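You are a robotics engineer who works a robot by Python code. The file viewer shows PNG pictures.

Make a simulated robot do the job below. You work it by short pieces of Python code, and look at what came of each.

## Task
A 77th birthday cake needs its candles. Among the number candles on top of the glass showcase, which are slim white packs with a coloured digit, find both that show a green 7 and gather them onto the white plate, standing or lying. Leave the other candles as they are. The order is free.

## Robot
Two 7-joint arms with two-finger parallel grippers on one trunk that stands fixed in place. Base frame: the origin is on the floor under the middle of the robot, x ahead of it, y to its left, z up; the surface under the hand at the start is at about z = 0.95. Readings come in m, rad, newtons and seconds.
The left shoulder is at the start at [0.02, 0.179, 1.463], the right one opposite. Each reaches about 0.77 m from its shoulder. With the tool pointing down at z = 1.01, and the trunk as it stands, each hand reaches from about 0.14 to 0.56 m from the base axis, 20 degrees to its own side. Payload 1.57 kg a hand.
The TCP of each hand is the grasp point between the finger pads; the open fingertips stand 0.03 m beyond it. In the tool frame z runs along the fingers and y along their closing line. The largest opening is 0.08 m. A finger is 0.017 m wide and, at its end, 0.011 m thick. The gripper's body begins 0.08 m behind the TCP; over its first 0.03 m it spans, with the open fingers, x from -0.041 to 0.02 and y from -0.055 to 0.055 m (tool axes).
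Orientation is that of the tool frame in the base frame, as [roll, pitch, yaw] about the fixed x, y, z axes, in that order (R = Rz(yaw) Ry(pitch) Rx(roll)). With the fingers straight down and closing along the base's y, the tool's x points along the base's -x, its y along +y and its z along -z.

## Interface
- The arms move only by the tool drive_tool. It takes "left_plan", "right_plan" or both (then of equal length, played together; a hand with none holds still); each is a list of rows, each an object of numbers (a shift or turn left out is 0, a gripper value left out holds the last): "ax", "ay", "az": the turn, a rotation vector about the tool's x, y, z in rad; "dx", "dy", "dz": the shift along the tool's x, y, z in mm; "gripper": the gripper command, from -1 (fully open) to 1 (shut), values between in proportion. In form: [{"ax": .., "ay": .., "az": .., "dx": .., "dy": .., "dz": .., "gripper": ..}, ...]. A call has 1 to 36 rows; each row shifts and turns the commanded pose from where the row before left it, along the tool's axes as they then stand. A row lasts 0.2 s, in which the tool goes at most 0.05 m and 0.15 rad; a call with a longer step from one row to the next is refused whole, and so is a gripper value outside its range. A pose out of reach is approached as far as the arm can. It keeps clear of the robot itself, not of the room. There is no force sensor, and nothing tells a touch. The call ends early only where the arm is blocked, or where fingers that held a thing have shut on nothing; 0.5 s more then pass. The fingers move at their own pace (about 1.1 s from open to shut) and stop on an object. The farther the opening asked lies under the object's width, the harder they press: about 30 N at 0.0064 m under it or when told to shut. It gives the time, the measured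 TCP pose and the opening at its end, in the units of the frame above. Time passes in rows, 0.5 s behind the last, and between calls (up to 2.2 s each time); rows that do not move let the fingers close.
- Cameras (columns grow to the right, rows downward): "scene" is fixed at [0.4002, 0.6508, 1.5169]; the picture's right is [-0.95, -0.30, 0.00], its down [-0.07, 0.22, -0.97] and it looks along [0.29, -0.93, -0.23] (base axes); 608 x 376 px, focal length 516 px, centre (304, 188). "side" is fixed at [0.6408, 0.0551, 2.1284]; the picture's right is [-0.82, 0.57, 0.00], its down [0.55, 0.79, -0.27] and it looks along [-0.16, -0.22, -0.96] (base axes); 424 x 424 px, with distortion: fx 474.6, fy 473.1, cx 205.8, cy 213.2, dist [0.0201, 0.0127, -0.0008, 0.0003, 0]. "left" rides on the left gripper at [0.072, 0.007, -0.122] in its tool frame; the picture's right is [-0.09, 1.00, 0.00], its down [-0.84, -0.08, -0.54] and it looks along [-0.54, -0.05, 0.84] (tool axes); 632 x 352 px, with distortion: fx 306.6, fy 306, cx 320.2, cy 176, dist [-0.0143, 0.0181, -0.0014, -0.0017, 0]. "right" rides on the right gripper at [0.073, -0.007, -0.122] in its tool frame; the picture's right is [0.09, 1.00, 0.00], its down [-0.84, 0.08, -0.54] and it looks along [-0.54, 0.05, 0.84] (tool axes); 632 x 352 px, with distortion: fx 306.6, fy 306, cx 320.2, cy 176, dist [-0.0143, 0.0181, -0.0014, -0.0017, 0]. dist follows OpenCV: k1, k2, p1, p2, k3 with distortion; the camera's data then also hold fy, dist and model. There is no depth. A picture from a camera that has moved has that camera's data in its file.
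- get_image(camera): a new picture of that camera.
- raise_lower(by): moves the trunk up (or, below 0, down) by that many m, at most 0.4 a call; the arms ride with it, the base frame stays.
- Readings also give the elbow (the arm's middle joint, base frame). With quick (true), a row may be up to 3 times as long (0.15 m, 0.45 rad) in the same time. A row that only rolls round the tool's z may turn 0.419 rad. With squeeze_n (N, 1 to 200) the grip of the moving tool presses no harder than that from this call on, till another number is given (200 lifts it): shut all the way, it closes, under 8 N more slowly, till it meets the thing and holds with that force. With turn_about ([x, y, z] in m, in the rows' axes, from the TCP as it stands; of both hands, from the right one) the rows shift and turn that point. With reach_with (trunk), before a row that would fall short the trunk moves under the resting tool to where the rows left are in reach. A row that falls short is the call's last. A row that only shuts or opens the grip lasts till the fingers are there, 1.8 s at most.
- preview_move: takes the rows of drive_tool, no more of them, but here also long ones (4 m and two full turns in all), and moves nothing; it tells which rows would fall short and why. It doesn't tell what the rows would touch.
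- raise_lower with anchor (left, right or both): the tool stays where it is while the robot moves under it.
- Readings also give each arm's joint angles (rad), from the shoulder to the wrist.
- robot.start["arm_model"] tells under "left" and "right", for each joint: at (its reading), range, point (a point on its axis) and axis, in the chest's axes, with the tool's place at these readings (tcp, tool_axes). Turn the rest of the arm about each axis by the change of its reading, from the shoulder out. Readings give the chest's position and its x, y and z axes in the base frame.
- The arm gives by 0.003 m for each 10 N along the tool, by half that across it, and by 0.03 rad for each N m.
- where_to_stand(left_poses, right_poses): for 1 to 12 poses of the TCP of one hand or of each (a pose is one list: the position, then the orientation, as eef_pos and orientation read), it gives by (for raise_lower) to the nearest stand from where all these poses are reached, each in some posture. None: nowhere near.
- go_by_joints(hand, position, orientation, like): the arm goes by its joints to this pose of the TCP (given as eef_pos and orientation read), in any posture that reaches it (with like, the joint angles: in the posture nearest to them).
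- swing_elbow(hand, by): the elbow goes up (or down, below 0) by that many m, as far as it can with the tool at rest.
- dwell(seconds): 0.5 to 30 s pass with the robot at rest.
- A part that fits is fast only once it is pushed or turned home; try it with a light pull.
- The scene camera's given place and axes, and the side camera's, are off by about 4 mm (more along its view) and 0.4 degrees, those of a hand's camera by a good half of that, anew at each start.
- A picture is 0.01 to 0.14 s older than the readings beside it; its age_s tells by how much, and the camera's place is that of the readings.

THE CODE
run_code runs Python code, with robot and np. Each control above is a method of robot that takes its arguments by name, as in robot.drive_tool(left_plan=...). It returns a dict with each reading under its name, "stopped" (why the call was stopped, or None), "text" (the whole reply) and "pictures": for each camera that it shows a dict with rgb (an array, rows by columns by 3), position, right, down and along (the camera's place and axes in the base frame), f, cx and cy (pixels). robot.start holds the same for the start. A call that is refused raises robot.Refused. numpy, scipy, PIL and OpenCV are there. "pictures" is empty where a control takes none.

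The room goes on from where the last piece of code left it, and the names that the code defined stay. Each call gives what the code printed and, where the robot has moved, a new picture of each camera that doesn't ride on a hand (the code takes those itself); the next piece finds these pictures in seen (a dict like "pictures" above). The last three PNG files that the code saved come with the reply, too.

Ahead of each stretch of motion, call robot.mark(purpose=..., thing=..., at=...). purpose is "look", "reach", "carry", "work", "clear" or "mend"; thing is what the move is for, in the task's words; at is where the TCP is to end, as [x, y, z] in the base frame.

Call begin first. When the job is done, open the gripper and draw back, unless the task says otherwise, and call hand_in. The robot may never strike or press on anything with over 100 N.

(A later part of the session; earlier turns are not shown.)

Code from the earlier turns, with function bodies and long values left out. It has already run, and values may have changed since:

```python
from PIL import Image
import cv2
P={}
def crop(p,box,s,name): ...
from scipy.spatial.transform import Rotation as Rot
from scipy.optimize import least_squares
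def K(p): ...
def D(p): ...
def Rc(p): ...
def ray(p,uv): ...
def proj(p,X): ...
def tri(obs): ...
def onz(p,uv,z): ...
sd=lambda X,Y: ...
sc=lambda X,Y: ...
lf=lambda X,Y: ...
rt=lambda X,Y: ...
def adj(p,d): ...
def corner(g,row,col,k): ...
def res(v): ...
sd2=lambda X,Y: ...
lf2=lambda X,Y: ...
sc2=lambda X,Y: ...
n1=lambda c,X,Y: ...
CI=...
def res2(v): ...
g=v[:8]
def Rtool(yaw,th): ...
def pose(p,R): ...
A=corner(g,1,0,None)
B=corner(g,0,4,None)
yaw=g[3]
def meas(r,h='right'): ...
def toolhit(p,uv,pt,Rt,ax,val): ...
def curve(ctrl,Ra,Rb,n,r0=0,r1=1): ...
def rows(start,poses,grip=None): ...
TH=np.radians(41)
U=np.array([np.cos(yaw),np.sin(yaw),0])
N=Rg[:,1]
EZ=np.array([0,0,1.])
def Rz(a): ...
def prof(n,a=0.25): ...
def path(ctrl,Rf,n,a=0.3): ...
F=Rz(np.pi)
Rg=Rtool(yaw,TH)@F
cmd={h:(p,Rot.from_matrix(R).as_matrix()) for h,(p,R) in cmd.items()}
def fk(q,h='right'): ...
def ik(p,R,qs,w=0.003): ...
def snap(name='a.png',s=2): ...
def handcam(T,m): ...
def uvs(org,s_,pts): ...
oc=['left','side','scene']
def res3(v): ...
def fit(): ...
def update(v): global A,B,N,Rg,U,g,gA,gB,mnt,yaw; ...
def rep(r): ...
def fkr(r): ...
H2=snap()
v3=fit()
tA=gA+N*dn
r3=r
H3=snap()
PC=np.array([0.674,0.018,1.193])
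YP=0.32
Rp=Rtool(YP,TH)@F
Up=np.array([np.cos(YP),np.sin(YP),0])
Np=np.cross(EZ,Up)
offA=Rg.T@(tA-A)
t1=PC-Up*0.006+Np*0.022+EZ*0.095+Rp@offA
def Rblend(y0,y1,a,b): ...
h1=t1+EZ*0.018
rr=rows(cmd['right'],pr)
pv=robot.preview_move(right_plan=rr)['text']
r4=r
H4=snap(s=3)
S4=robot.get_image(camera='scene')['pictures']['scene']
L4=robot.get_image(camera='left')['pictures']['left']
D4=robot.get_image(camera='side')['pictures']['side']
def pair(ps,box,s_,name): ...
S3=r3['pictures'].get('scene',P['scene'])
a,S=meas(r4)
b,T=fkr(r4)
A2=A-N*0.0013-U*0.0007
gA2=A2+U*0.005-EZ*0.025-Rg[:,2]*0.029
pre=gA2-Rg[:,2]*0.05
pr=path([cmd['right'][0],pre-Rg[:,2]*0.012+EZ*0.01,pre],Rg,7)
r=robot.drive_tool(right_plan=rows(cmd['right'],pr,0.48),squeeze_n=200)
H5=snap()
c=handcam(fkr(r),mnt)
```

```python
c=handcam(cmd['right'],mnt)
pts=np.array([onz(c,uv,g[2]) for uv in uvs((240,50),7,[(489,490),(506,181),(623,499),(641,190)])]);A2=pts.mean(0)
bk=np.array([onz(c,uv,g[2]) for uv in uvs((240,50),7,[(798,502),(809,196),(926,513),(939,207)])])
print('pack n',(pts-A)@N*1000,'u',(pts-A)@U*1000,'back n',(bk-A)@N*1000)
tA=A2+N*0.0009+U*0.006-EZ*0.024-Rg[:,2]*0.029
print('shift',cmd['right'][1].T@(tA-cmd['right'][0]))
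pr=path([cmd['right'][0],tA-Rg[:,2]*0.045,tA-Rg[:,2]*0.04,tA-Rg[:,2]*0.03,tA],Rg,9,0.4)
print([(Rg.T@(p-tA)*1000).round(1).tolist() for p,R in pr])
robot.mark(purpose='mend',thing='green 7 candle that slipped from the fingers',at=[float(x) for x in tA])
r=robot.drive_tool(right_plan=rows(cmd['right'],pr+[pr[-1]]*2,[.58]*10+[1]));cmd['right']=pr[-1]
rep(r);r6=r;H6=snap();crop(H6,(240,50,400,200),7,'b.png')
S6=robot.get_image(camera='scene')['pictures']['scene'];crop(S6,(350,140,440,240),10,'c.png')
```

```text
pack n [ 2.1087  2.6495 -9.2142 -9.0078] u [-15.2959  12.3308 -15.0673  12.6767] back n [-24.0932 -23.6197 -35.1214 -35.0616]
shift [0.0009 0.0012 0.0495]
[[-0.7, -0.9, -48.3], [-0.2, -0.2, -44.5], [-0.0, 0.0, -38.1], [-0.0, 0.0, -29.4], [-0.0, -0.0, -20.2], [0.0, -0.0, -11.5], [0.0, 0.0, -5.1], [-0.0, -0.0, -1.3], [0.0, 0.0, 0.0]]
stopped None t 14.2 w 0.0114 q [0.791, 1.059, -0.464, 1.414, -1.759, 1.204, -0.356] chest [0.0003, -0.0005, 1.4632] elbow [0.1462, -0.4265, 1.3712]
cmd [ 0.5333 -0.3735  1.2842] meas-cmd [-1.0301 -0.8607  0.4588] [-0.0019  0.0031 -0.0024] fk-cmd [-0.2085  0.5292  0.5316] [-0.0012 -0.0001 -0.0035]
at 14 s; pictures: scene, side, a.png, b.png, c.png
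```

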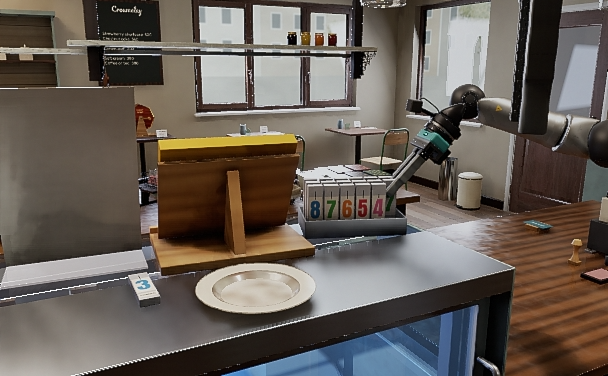

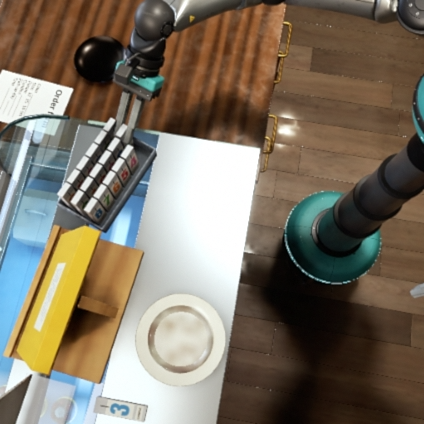

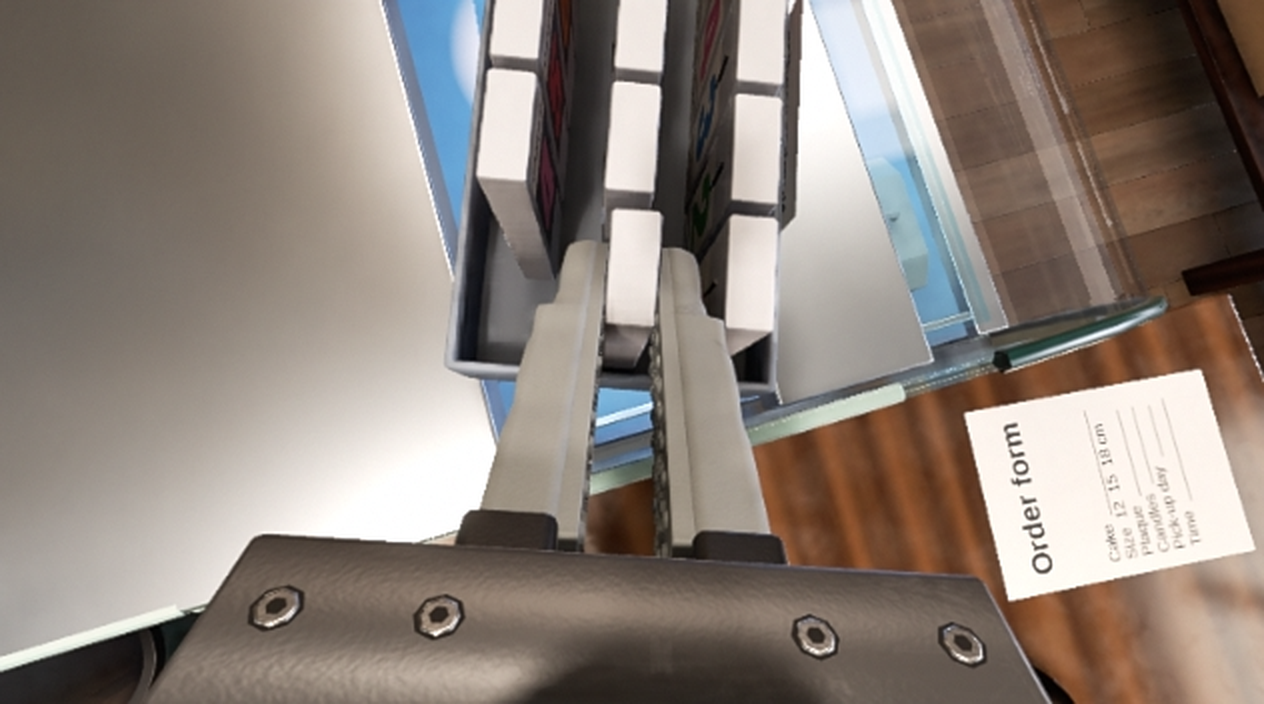

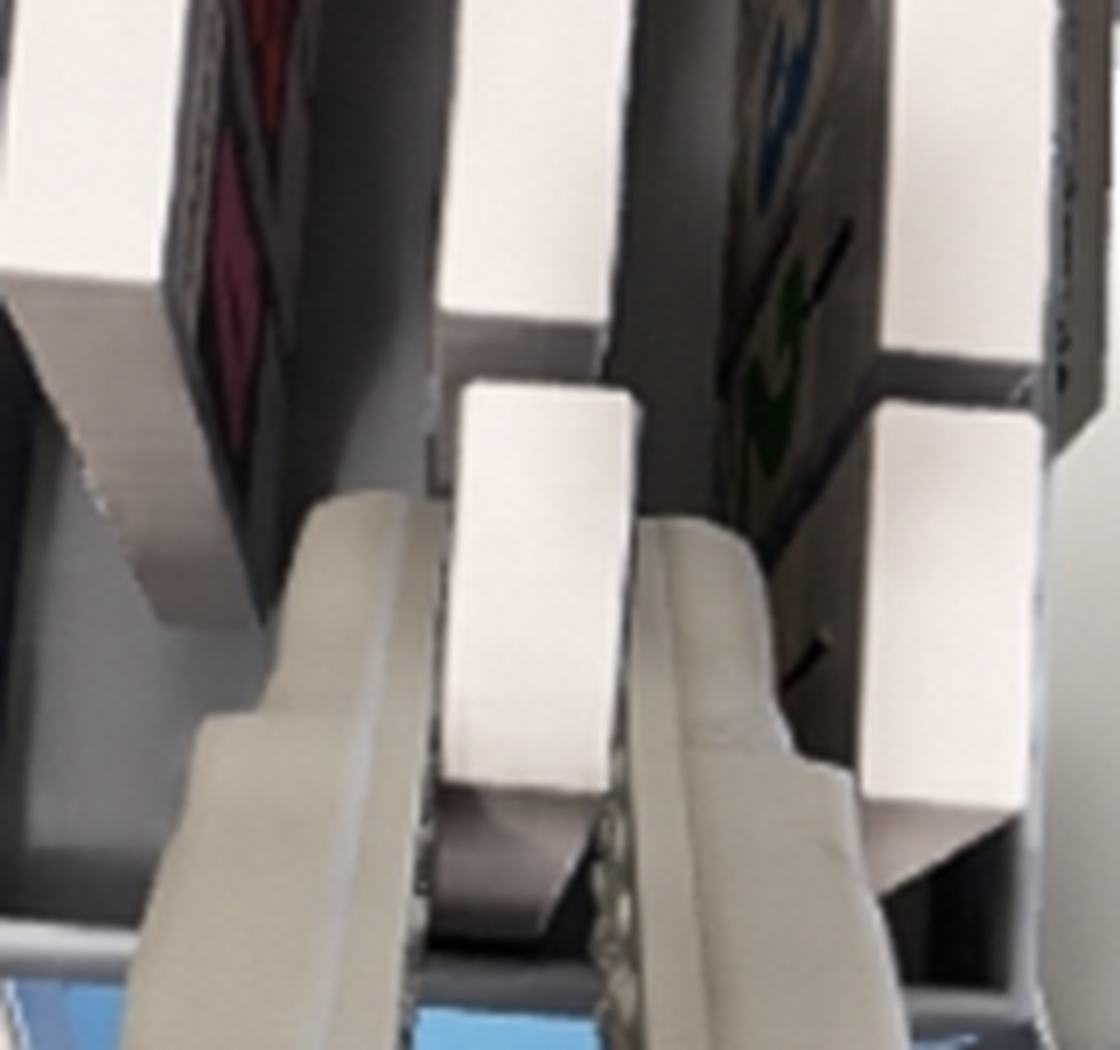

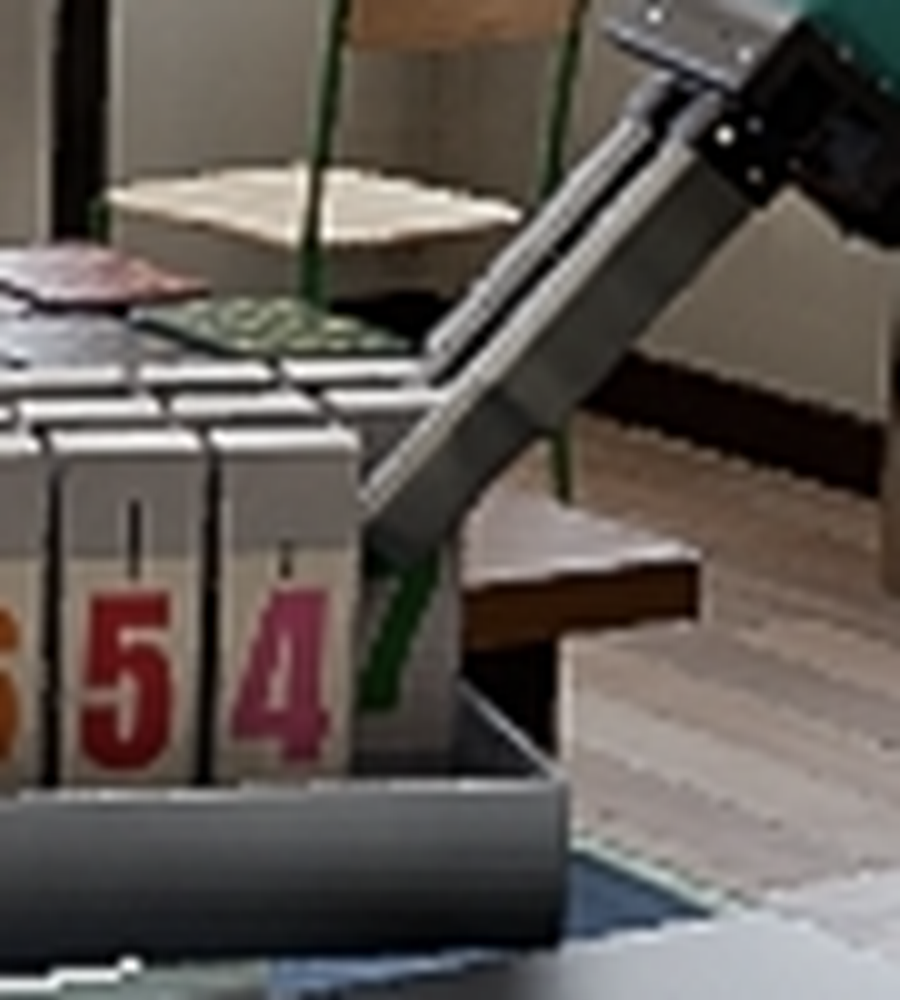

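```python
offA=Rg.T@(tA-(A2+N*0.0009))
t1=PC-Up*0.006+Np*0.022+EZ*0.095+Rp@offA
robot.mark(purpose='carry',thing='first green 7 candle to the white plate',at=[float(x) for x in t1])
pr=path([tA,tA+EZ*0.008],Rg,3)
r=robot.drive_tool(right_plan=rows(cmd['right'],pr,1));cmd['right']=pr[-1]
rep(r);r7=r;H7=robot.get_image(camera='right')['pictures']['right']
S7=robot.get_image(camera='scene')['pictures']['scene']
pair([H6,H7],(270,80,370,200),8,'a.png');pair([S6,S7],(360,160,420,240),10,'b.png')
```

```text
stopped None t 15.2 w 0.0114 q [0.812, 1.059, -0.464, 1.412, -1.759, 1.225, -0.353] chest [0.0003, -0.0005, 1.4632] elbow [0.1487, -0.4245, 1.3783]
cmd [ 0.5333 -0.3735  1.2922] meas-cmd [-0.5301 -0.5607  0.8588] [-0.0016 -0.0012 -0.0028] fk-cmd [-0.006  -0.0182  0.2866] [-0.0022  0.0007 -0.0028]
at 15 s; pictures: scene, side, a.png, b.png
```

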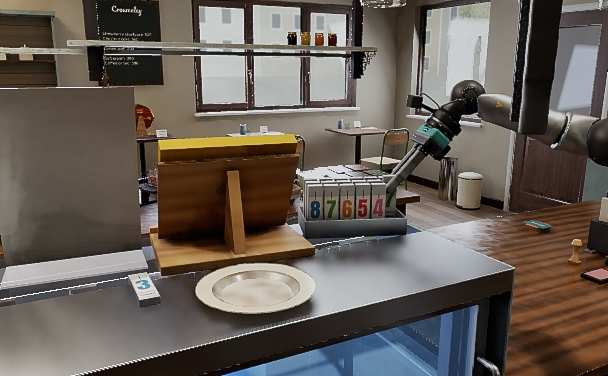

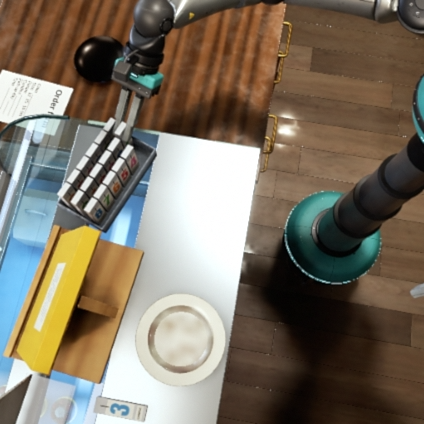

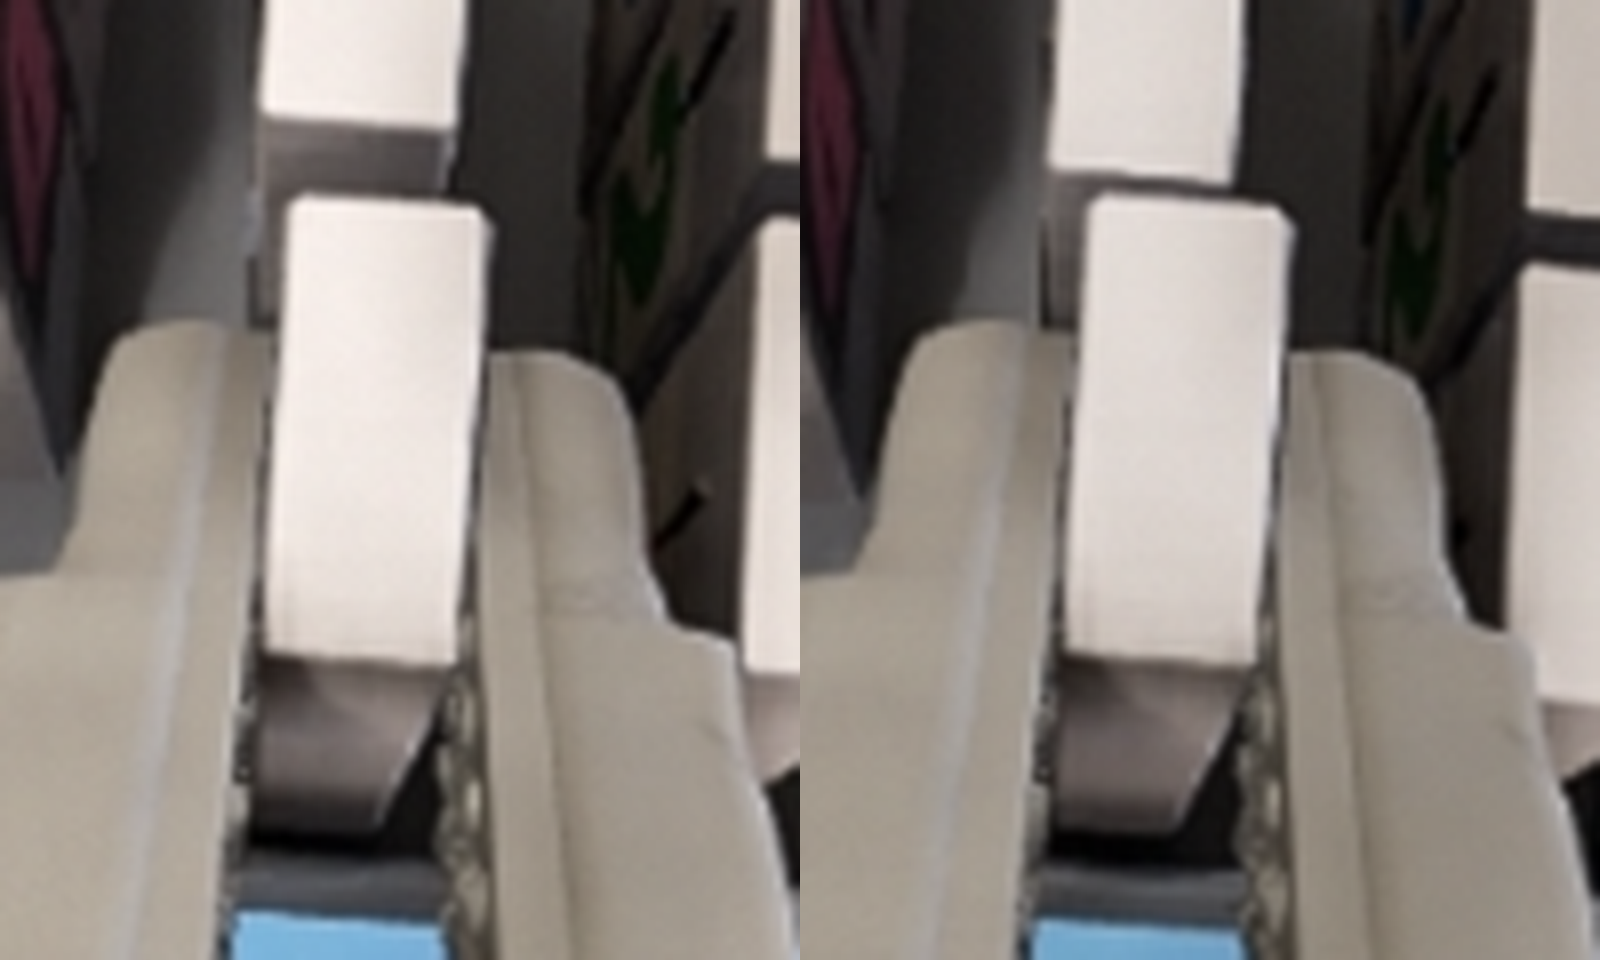

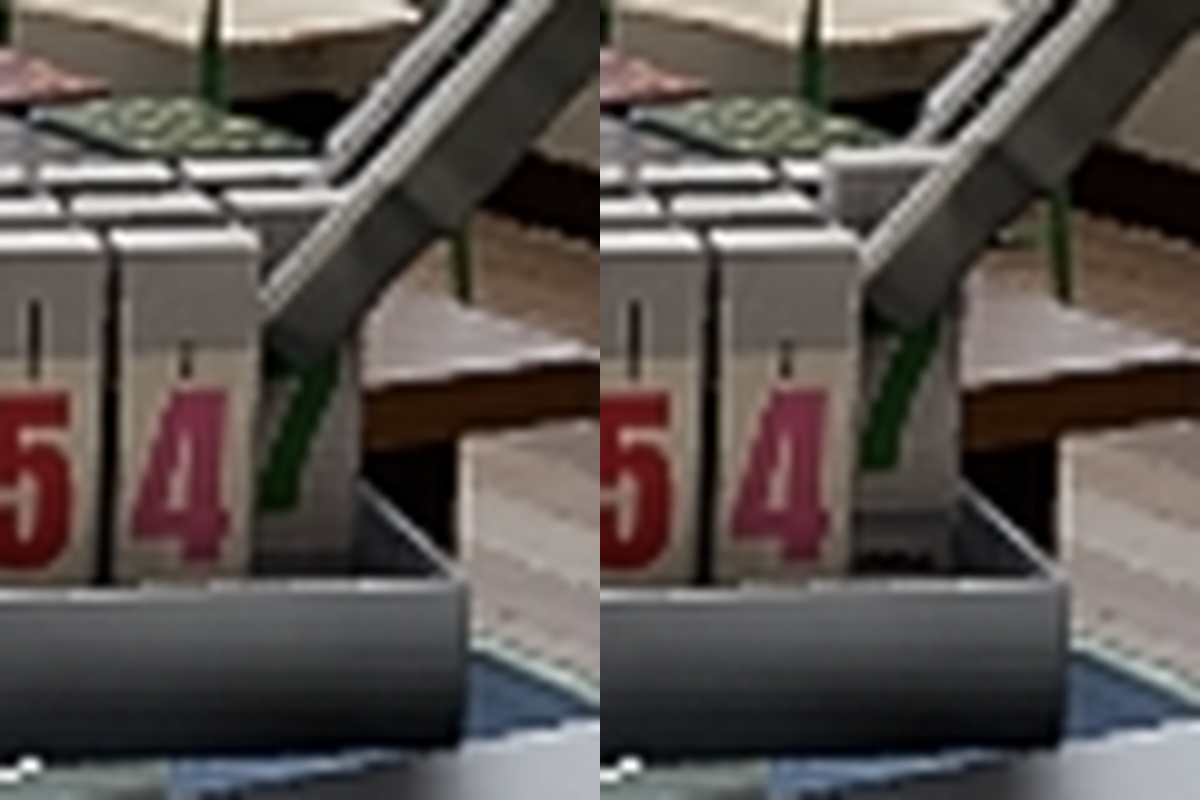

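```python
h1=t1+EZ*0.018;p=cmd['right'][0]
pr=path([p,tA+EZ*0.06-U*0.002,tA+EZ*0.125-U*0.012,np.array([0.515,-0.27,1.41]),np.array([0.55,-0.08,1.365]),h1+EZ*0.035,h1],Rblend(yaw,YP,0.3,0.9),26,0.3)
rr=rows(cmd['right'],pr,1);pv=robot.preview_move(right_plan=rr)['text'];print(pv)
assert 'every row' in pv
robot.mark(purpose='carry',thing='first green 7 candle to the white plate',at=[float(x) for x in t1])
r=robot.drive_tool(right_plan=rr);cmd['right']=pr[-1]
rep(r);r8=r;H8=snap(s=3);S8=robot.get_image(camera='scene')['pictures']['scene'];crop(S8,(180,170,340,330),7,'b.png')
L8=robot.get_image(camera='left')['pictures']['left'];pair([H7,H8],(270,80,370,200),8,'c.png')
```

```text
every row is in reach
stopped None t 20.8 w 0.0114 q [1.304, 0.037, -0.96, 0.929, -2.44, 1.192, 0.415] chest [0.0003, -0.0005, 1.4635] elbow [0.309, -0.1657, 1.4012]
cmd [0.649  0.0329 1.3039] meas-cmd [-0.3197  0.0017 -0.8866] [0.0035 0.0028 0.0027] fk-cmd [-0.0994 -0.0707 -0.9233] [0.003 0.002 0.001]
at 21 s; pictures: scene, side, a.png, b.png, c.png
```

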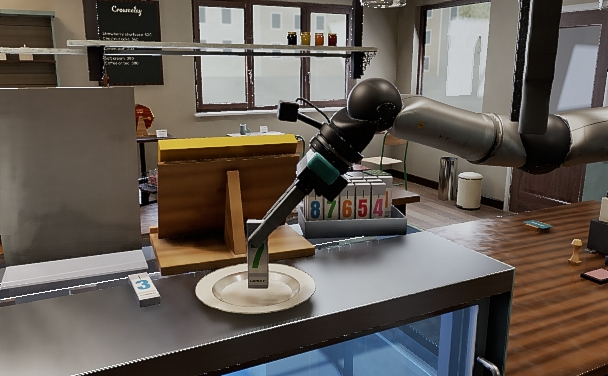

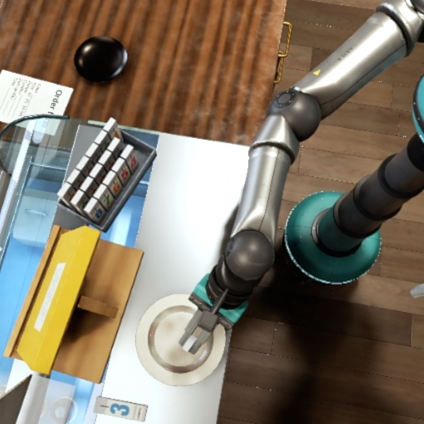

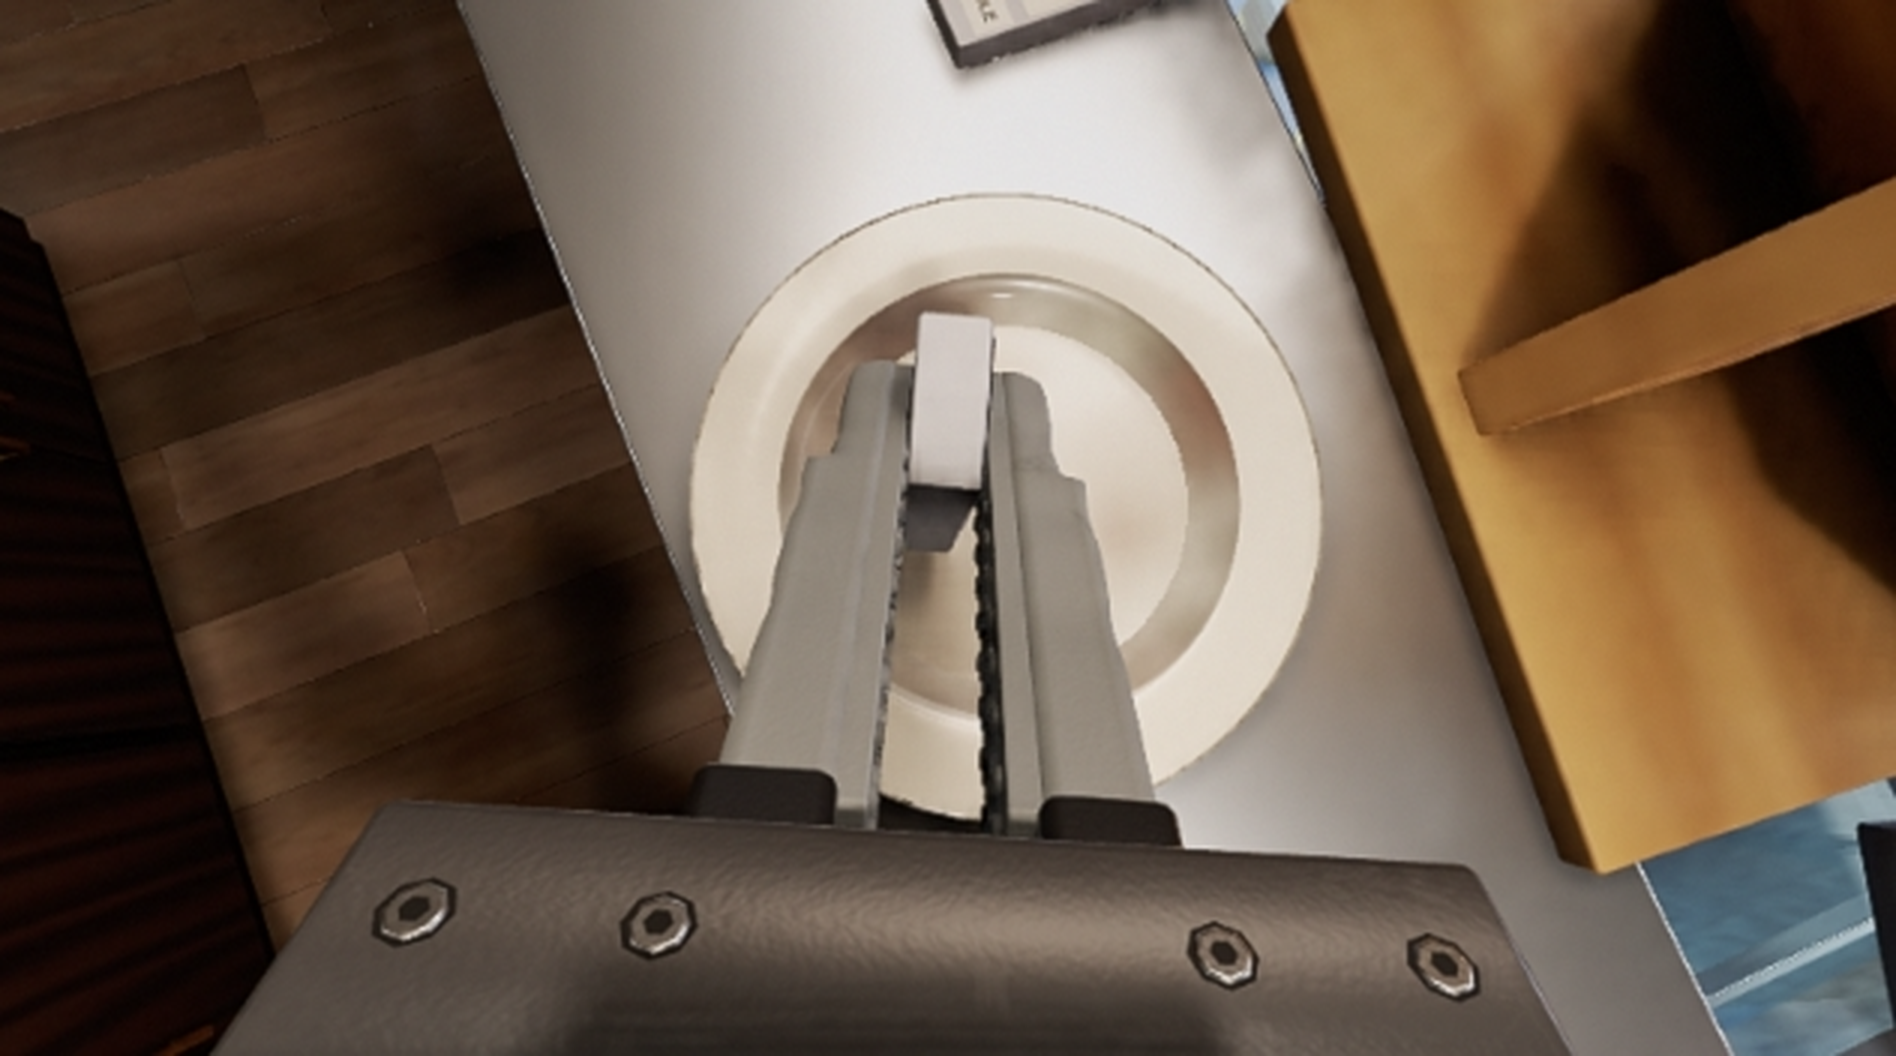

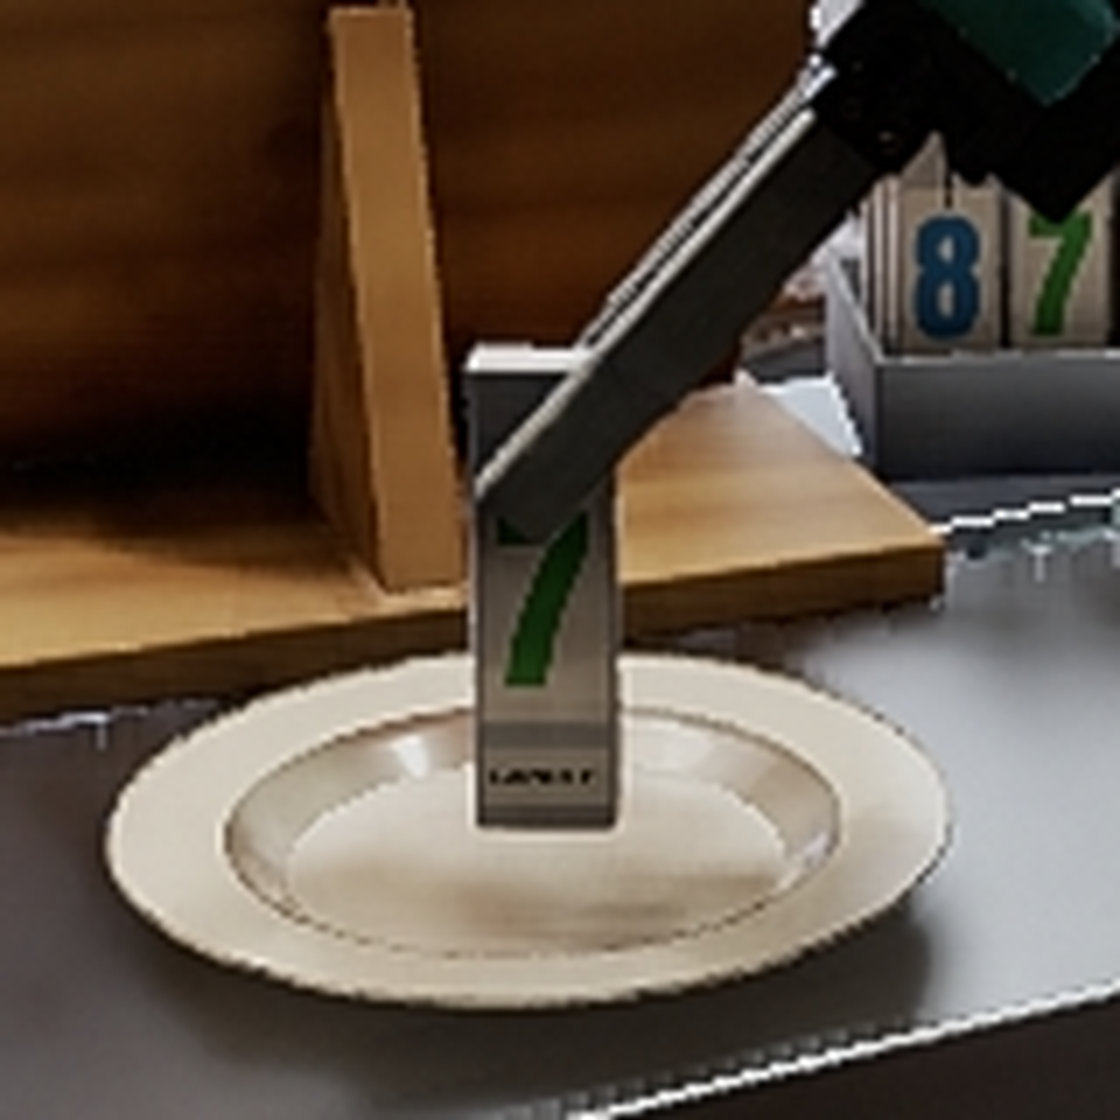

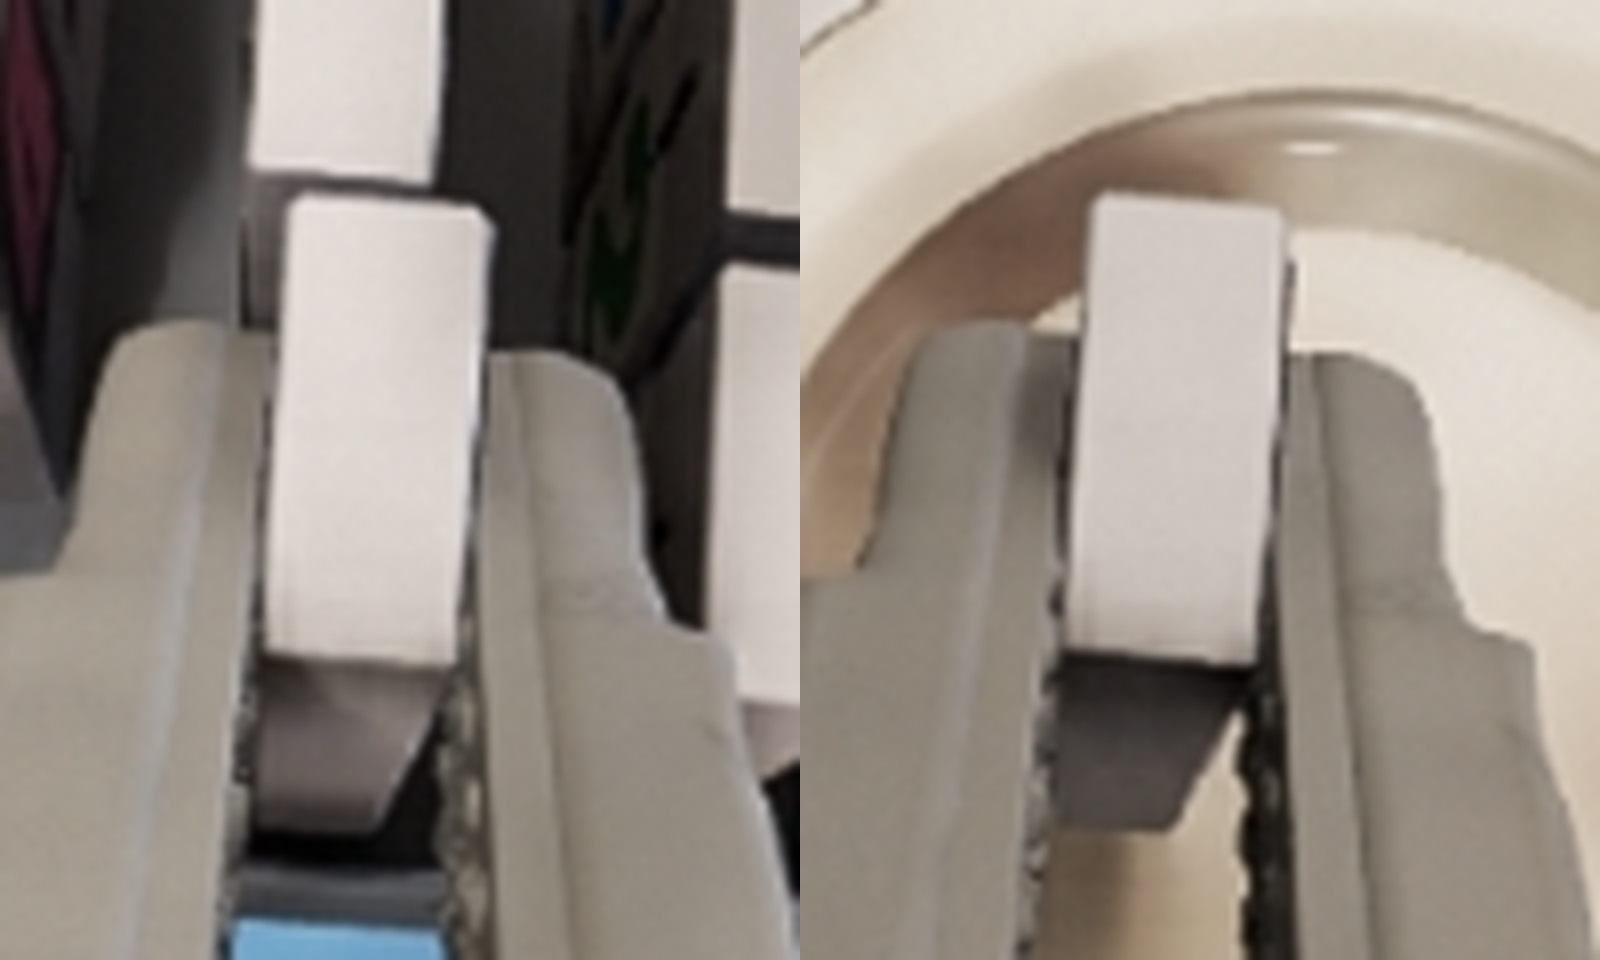

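```python
from scipy.ndimage import map_coordinates, gaussian_filter
Q={c:adj(P[c],v3[16+6*i:22+6*i]) for i,c in enumerate(oc)}
hc=handcam(fkr(r8),mnt)
hp=uvs((270,80),8,[(267,652),(293,190),(453,665),(487,205),(372,830)])
sp=uvs((180,170),7,[(467,372),(472,345),(615,828),(476,828)])
print('topFF',tri([(hc,hp[1]),(Q['scene'],sp[0])]),'topBF',tri([(hc,hp[3]),(Q['scene'],sp[1])]))
print('expected top',fkr(r8)[0]-Rp@offA)
hs=dict(hc);hs['position']=hc['position']+Np*0.0113
bot=tri([(hs,hp[4]),(Q['scene'],sp[2])]);print('botFN',bot)
def edgepts(img,cam,angs,z,rad,cen,w=0.005):
    G=gaussian_filter(img.astype(float).mean(2),0.6);out=[]
    for a in angs:
        rs=np.linspace(rad-w,rad+w,61);uv=proj(cam,np.c_[cen[0]+rs*np.cos(a),cen[1]+rs*np.sin(a),np.full(61,z)])
        val=map_coordinates(G,[uv[:,1]-.5,uv[:,0]-.5],order=3);d=np.gradient(val);i=np.argmin(d)
        if 3<i<57:out.append(uv[i])
    return out
E={'hand':(hc,edgepts(H8['rgb'],hc,np.radians(np.arange(-115,10,6)),1.193,.05,PC)),
'scene':(Q['scene'],edgepts(P['scene']['rgb'],Q['scene'],np.radians(np.r_[-160:-125:5,-88:-58:4,-25:15:5]),1.193,.05,PC,.007)),
'left':(Q['left'],edgepts(P['left']['rgb'],Q['left'],np.radians(np.arange(-130,130,10)),1.193,.05,PC)),
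'side':(Q['side'],edgepts(P['side']['rgb'],Q['side'],np.radians(np.arange(-130,70,10)),1.193,.05,PC,.006))}
for use in[['hand','scene'],['hand','left'],list(E)]:
    f=lambda x:np.array([np.linalg.norm(onz(E[k][0],uv,x[2])[:2]-x[:2])-x[3] for k in use for uv in E[k][1]])*1000
    s_=least_squares(f,[.674,.018,1.193,.05],loss='soft_l1',f_scale=.5);print(use,s_.x,np.std(s_.fun),len(s_.fun))
```

```text
topFF (array([0.6731, 0.0468, 1.307 ]), [array([ 0. , -0.5]), array([0.2, 0.1])]) topBF (array([0.6763, 0.0361, 1.3088]), [array([ 0.1, -1.2]), array([0.4, 0.2])])
expected top [0.6613 0.0369 1.3051]
botFN (array([0.6479, 0.039 , 1.2137]), [array([-0. ,  0.2]), array([-0.1,  0. ])])
['hand', 'scene'] [0.673  0.0195 1.1948 0.0508] 1.022110765337318 44
['hand', 'left'] [0.6743 0.017  1.1924 0.0496] 1.055694928604113 47
['hand', 'scene', 'left', 'side'] [0.6735 0.0165 1.1934 0.0501] 1.3258347873205973 90
at 21 s; pictures: none, as the robot has not moved
```

```python
p=cmd['right'][0];t1=p-EZ*0.019
robot.mark(purpose='carry',thing='first green 7 candle to the white plate',at=[float(x) for x in t1])
pr=[(p-EZ*d/1000,Rp) for d in[3,8,13,16.5,18.3,19]]
r=robot.drive_tool(right_plan=rows(cmd['right'],pr,1));cmd['right']=pr[-1]
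rep(r);r9=r;H9=robot.get_image(camera='right')['pictures']['right'];S9=robot.get_image(camera='scene')['pictures']['scene']
pair([S8,S9],(225,205,295,315),10,'a.png');pair([H8,H9],(270,80,370,200),8,'c.png')
print('px per 19mm',proj(Q['scene'],bot[0]-EZ*.019)-proj(Q['scene'],bot[0]))
# how steep can the hand be for the second pack?
for d in[28,30,32,34,36]:
    th=np.radians(d);Rb=Rtool(yaw,th)@F;Rq=Rtool(YP,th)@F
    gb=B+U*.0065-EZ*.019-Rb[:,2]*.029;t2=PC-Up*.012-Np*.02+EZ*.095+Rq@(Rb.T@(gb-B))
    print(d,robot.preview_move(right_plan=rows(cmd['right'],[(t1-Rp[:,2]*.08,Rp),(np.array([.55,-.17,1.36]),Rb),(gb-Rb[:,2]*.05,Rb),(gb,Rb),(gb+EZ*.05,Rb),(gb+EZ*.06+N*.05-U*.02,Rb),(np.array([.58,-.15,1.35]),Rq),(t2+EZ*.03,Rq),(t2,Rq)]))['text'])
```

```text
stopped None t 22.1 w 0.0114 q [1.274, 0.038, -0.972, 0.923, -2.452, 1.157, 0.419] chest [0.0003, -0.0005, 1.4635] elbow [0.304, -0.1695, 1.393]
cmd [0.649  0.0329 1.2849] meas-cmd [ 2.0803 -0.3983  0.6134] [0.0045 0.0021 0.0013] fk-cmd [0.0787 0.2711 0.0206] [0.004  0.0021 0.0016]
px per 19mm [[ 0.2129 12.7486]]
28 right hand would fall short: row 8, 9 (row 8: the arm is stretched; short by 0.007 m and 0.0 rad; no clear posture reaches the last pose from here; it does with the tool turned by [0.087, -0.244, 0.0] rad about the base axes; with reach_with the robot looks for a place from which the rows are in reach)
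30 every row is in reach
32 every row is in reach
34 every row is in reach
36 every row is in reach
at 22 s; pictures: scene, side, a.png, c.png
```

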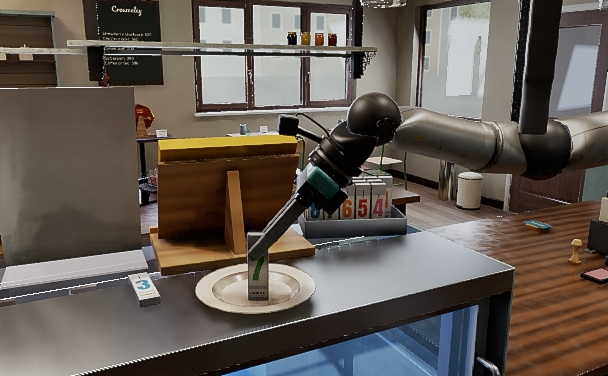

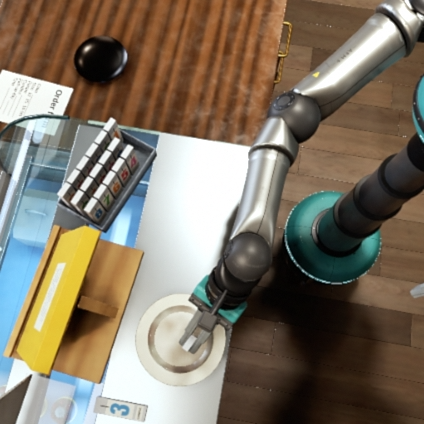

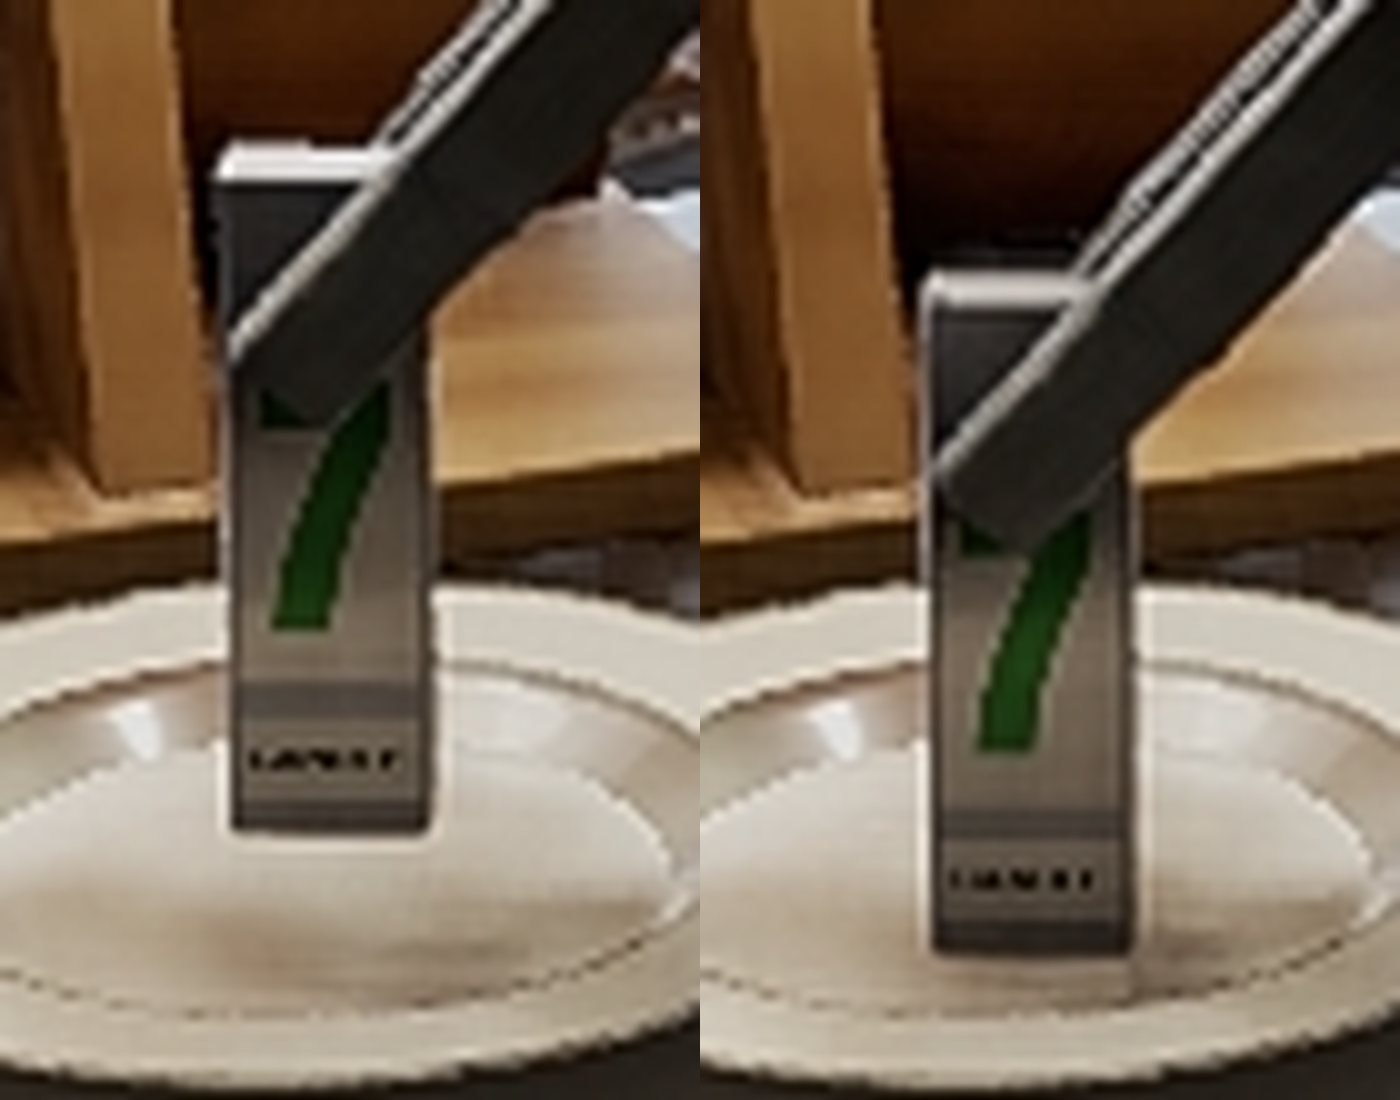

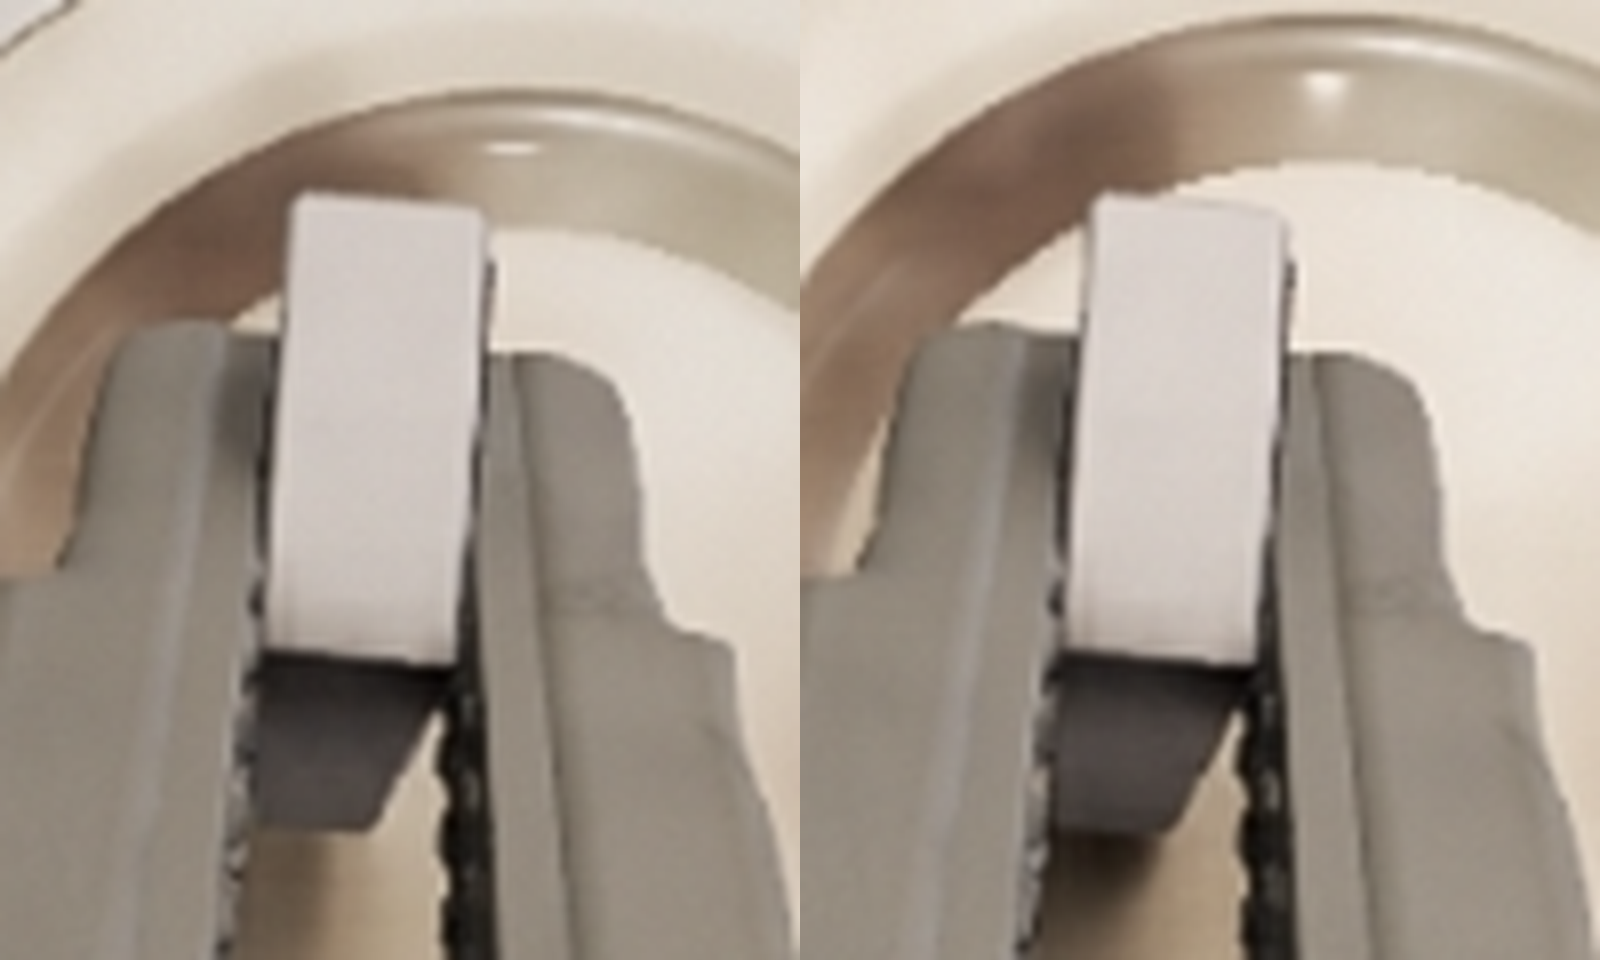

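```python
hc9=handcam(fkr(r9),mnt)
hs=dict(hc9);hs['position']=hc9['position']+Np*0.0113
print(tri([(hs,hp[4]),(Q['scene'],np.array([225+43.4,205+95.5]))]))
E['hand9']=(hc9,edgepts(H9['rgb'],hc9,np.radians(np.arange(-115,10,6)),1.193,.05,PC,.003))
for k in E:
    print(k,np.array([np.linalg.norm(onz(E[k][0],uv,1.193)[:2]-[.6738,.0172]) for uv in E[k][1]]).round(4)*1000)
def overlay(p,cam,box,s_,circs,name):
    im=np.array(Image.fromarray(p['rgb']).crop(box).resize(((box[2]-box[0])*s_,(box[3]-box[1])*s_),Image.LANCZOS))
    for (x,y,z,rad) in circs:
        a=np.radians(np.arange(0,360,6))
        for uv in proj(cam,np.c_[x+rad*np.cos(a),y+rad*np.sin(a),z+0*a]):
            cv2.circle(im,tuple(int(t) for t in (uv-box[:2])*s_),2,(255,0,0),-1)
    Image.fromarray(im).save(name)
HR=[(1010,193),(1170,240),(1280,360),(1322,510),(1290,655),(1200,755),(691,500),(725,345),(850,232),(715,625)]
HI=[(1020,274),(1140,315),(1215,400),(1240,500),(1210,615),(1150,685),(779,490),(810,385),(900,302)]
for j,HH in enumerate([HR,HI]):
  for use in[['scene'],['left'],['scene','left','side']]:
    ob=[(hc,np.array(p)/3) for p in HH]+[(Q[c],uv) for c,uv in CI[j] if c in use]
    s_=least_squares(lambda x:np.array([np.linalg.norm(onz(c,uv,x[2])[:2]-x[:2])-x[3] for c,uv in ob])*1000,[.674,.018,1.2,.07]);print(j,use,s_.x,np.std(s_.fun))
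overlay(P['scene'],Q['scene'],(190,255,320,320),10,[(.6738,.0172,1.193,.05)],'a.png')
overlay(H9,hc9,(220,50,460,280),5,[(.6738,.0172,1.193,.05)],'b.png')
```

```text
(array([0.6477, 0.0393, 1.1957]), [array([-0. ,  0.7]), array([-0.4, -0. ])])
hand [49.2 48.8 48.8 48.8 49.  48.9 48.9 49.1 49.2 48.9 49.1 49.4 49.4 49.5
 49.9 49.5 49.8 50.  49.8 50.  49.9]
scene [54.7 50.9 51.1 51.  51.  51.1 51.8 51.  49.8 50.5 54.1 53.9 54.1 50.7
 51.4 53.2 52.8 52.9 53.2 52.1 51.8 51.8 51.2]
left [50.6 51.  51.  51.1 51.2 51.4 50.6 50.7 50.6 50.3 49.9 50.  50.  50.2
 50.  48.9 49.4 49.5 48.7 49.  49.2 49.2 48.8 49.3 49.4 55. ]
side [51.3 51.4 51.4 51.8 51.2 51.7 51.  50.9 51.2 51.3 51.2 50.9 50.5 50.2
 49.7 50.3 49.8 49.6 49.1 49.1]
hand9 [48.1 48.2 48.1 48.  48.  48.  48.1 47.9 47.9 48.4 48.2 48.2 48.5 48.7
 49.  48.9 49.1 49.5 49.7 49.9 50.3]
0 ['scene'] [0.6733 0.019  1.2058 0.0844] 1.289055386286338
0 ['left'] [0.6741 0.0184 1.2027 0.0848] 0.9476720996080132
0 ['scene', 'left', 'side'] [0.6733 0.018  1.2052 0.0845] 1.422925005724862
1 ['scene'] [0.6736 0.0184 1.203  0.0616] 0.38212616128842386
1 ['left'] [0.6748 0.0178 1.1988 0.0623] 0.6328162008686649
1 ['scene', 'left', 'side'] [0.6733 0.0175 1.2024 0.0617] 0.9767657659375544
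at 22 s; pictures: a.png, b.png
```

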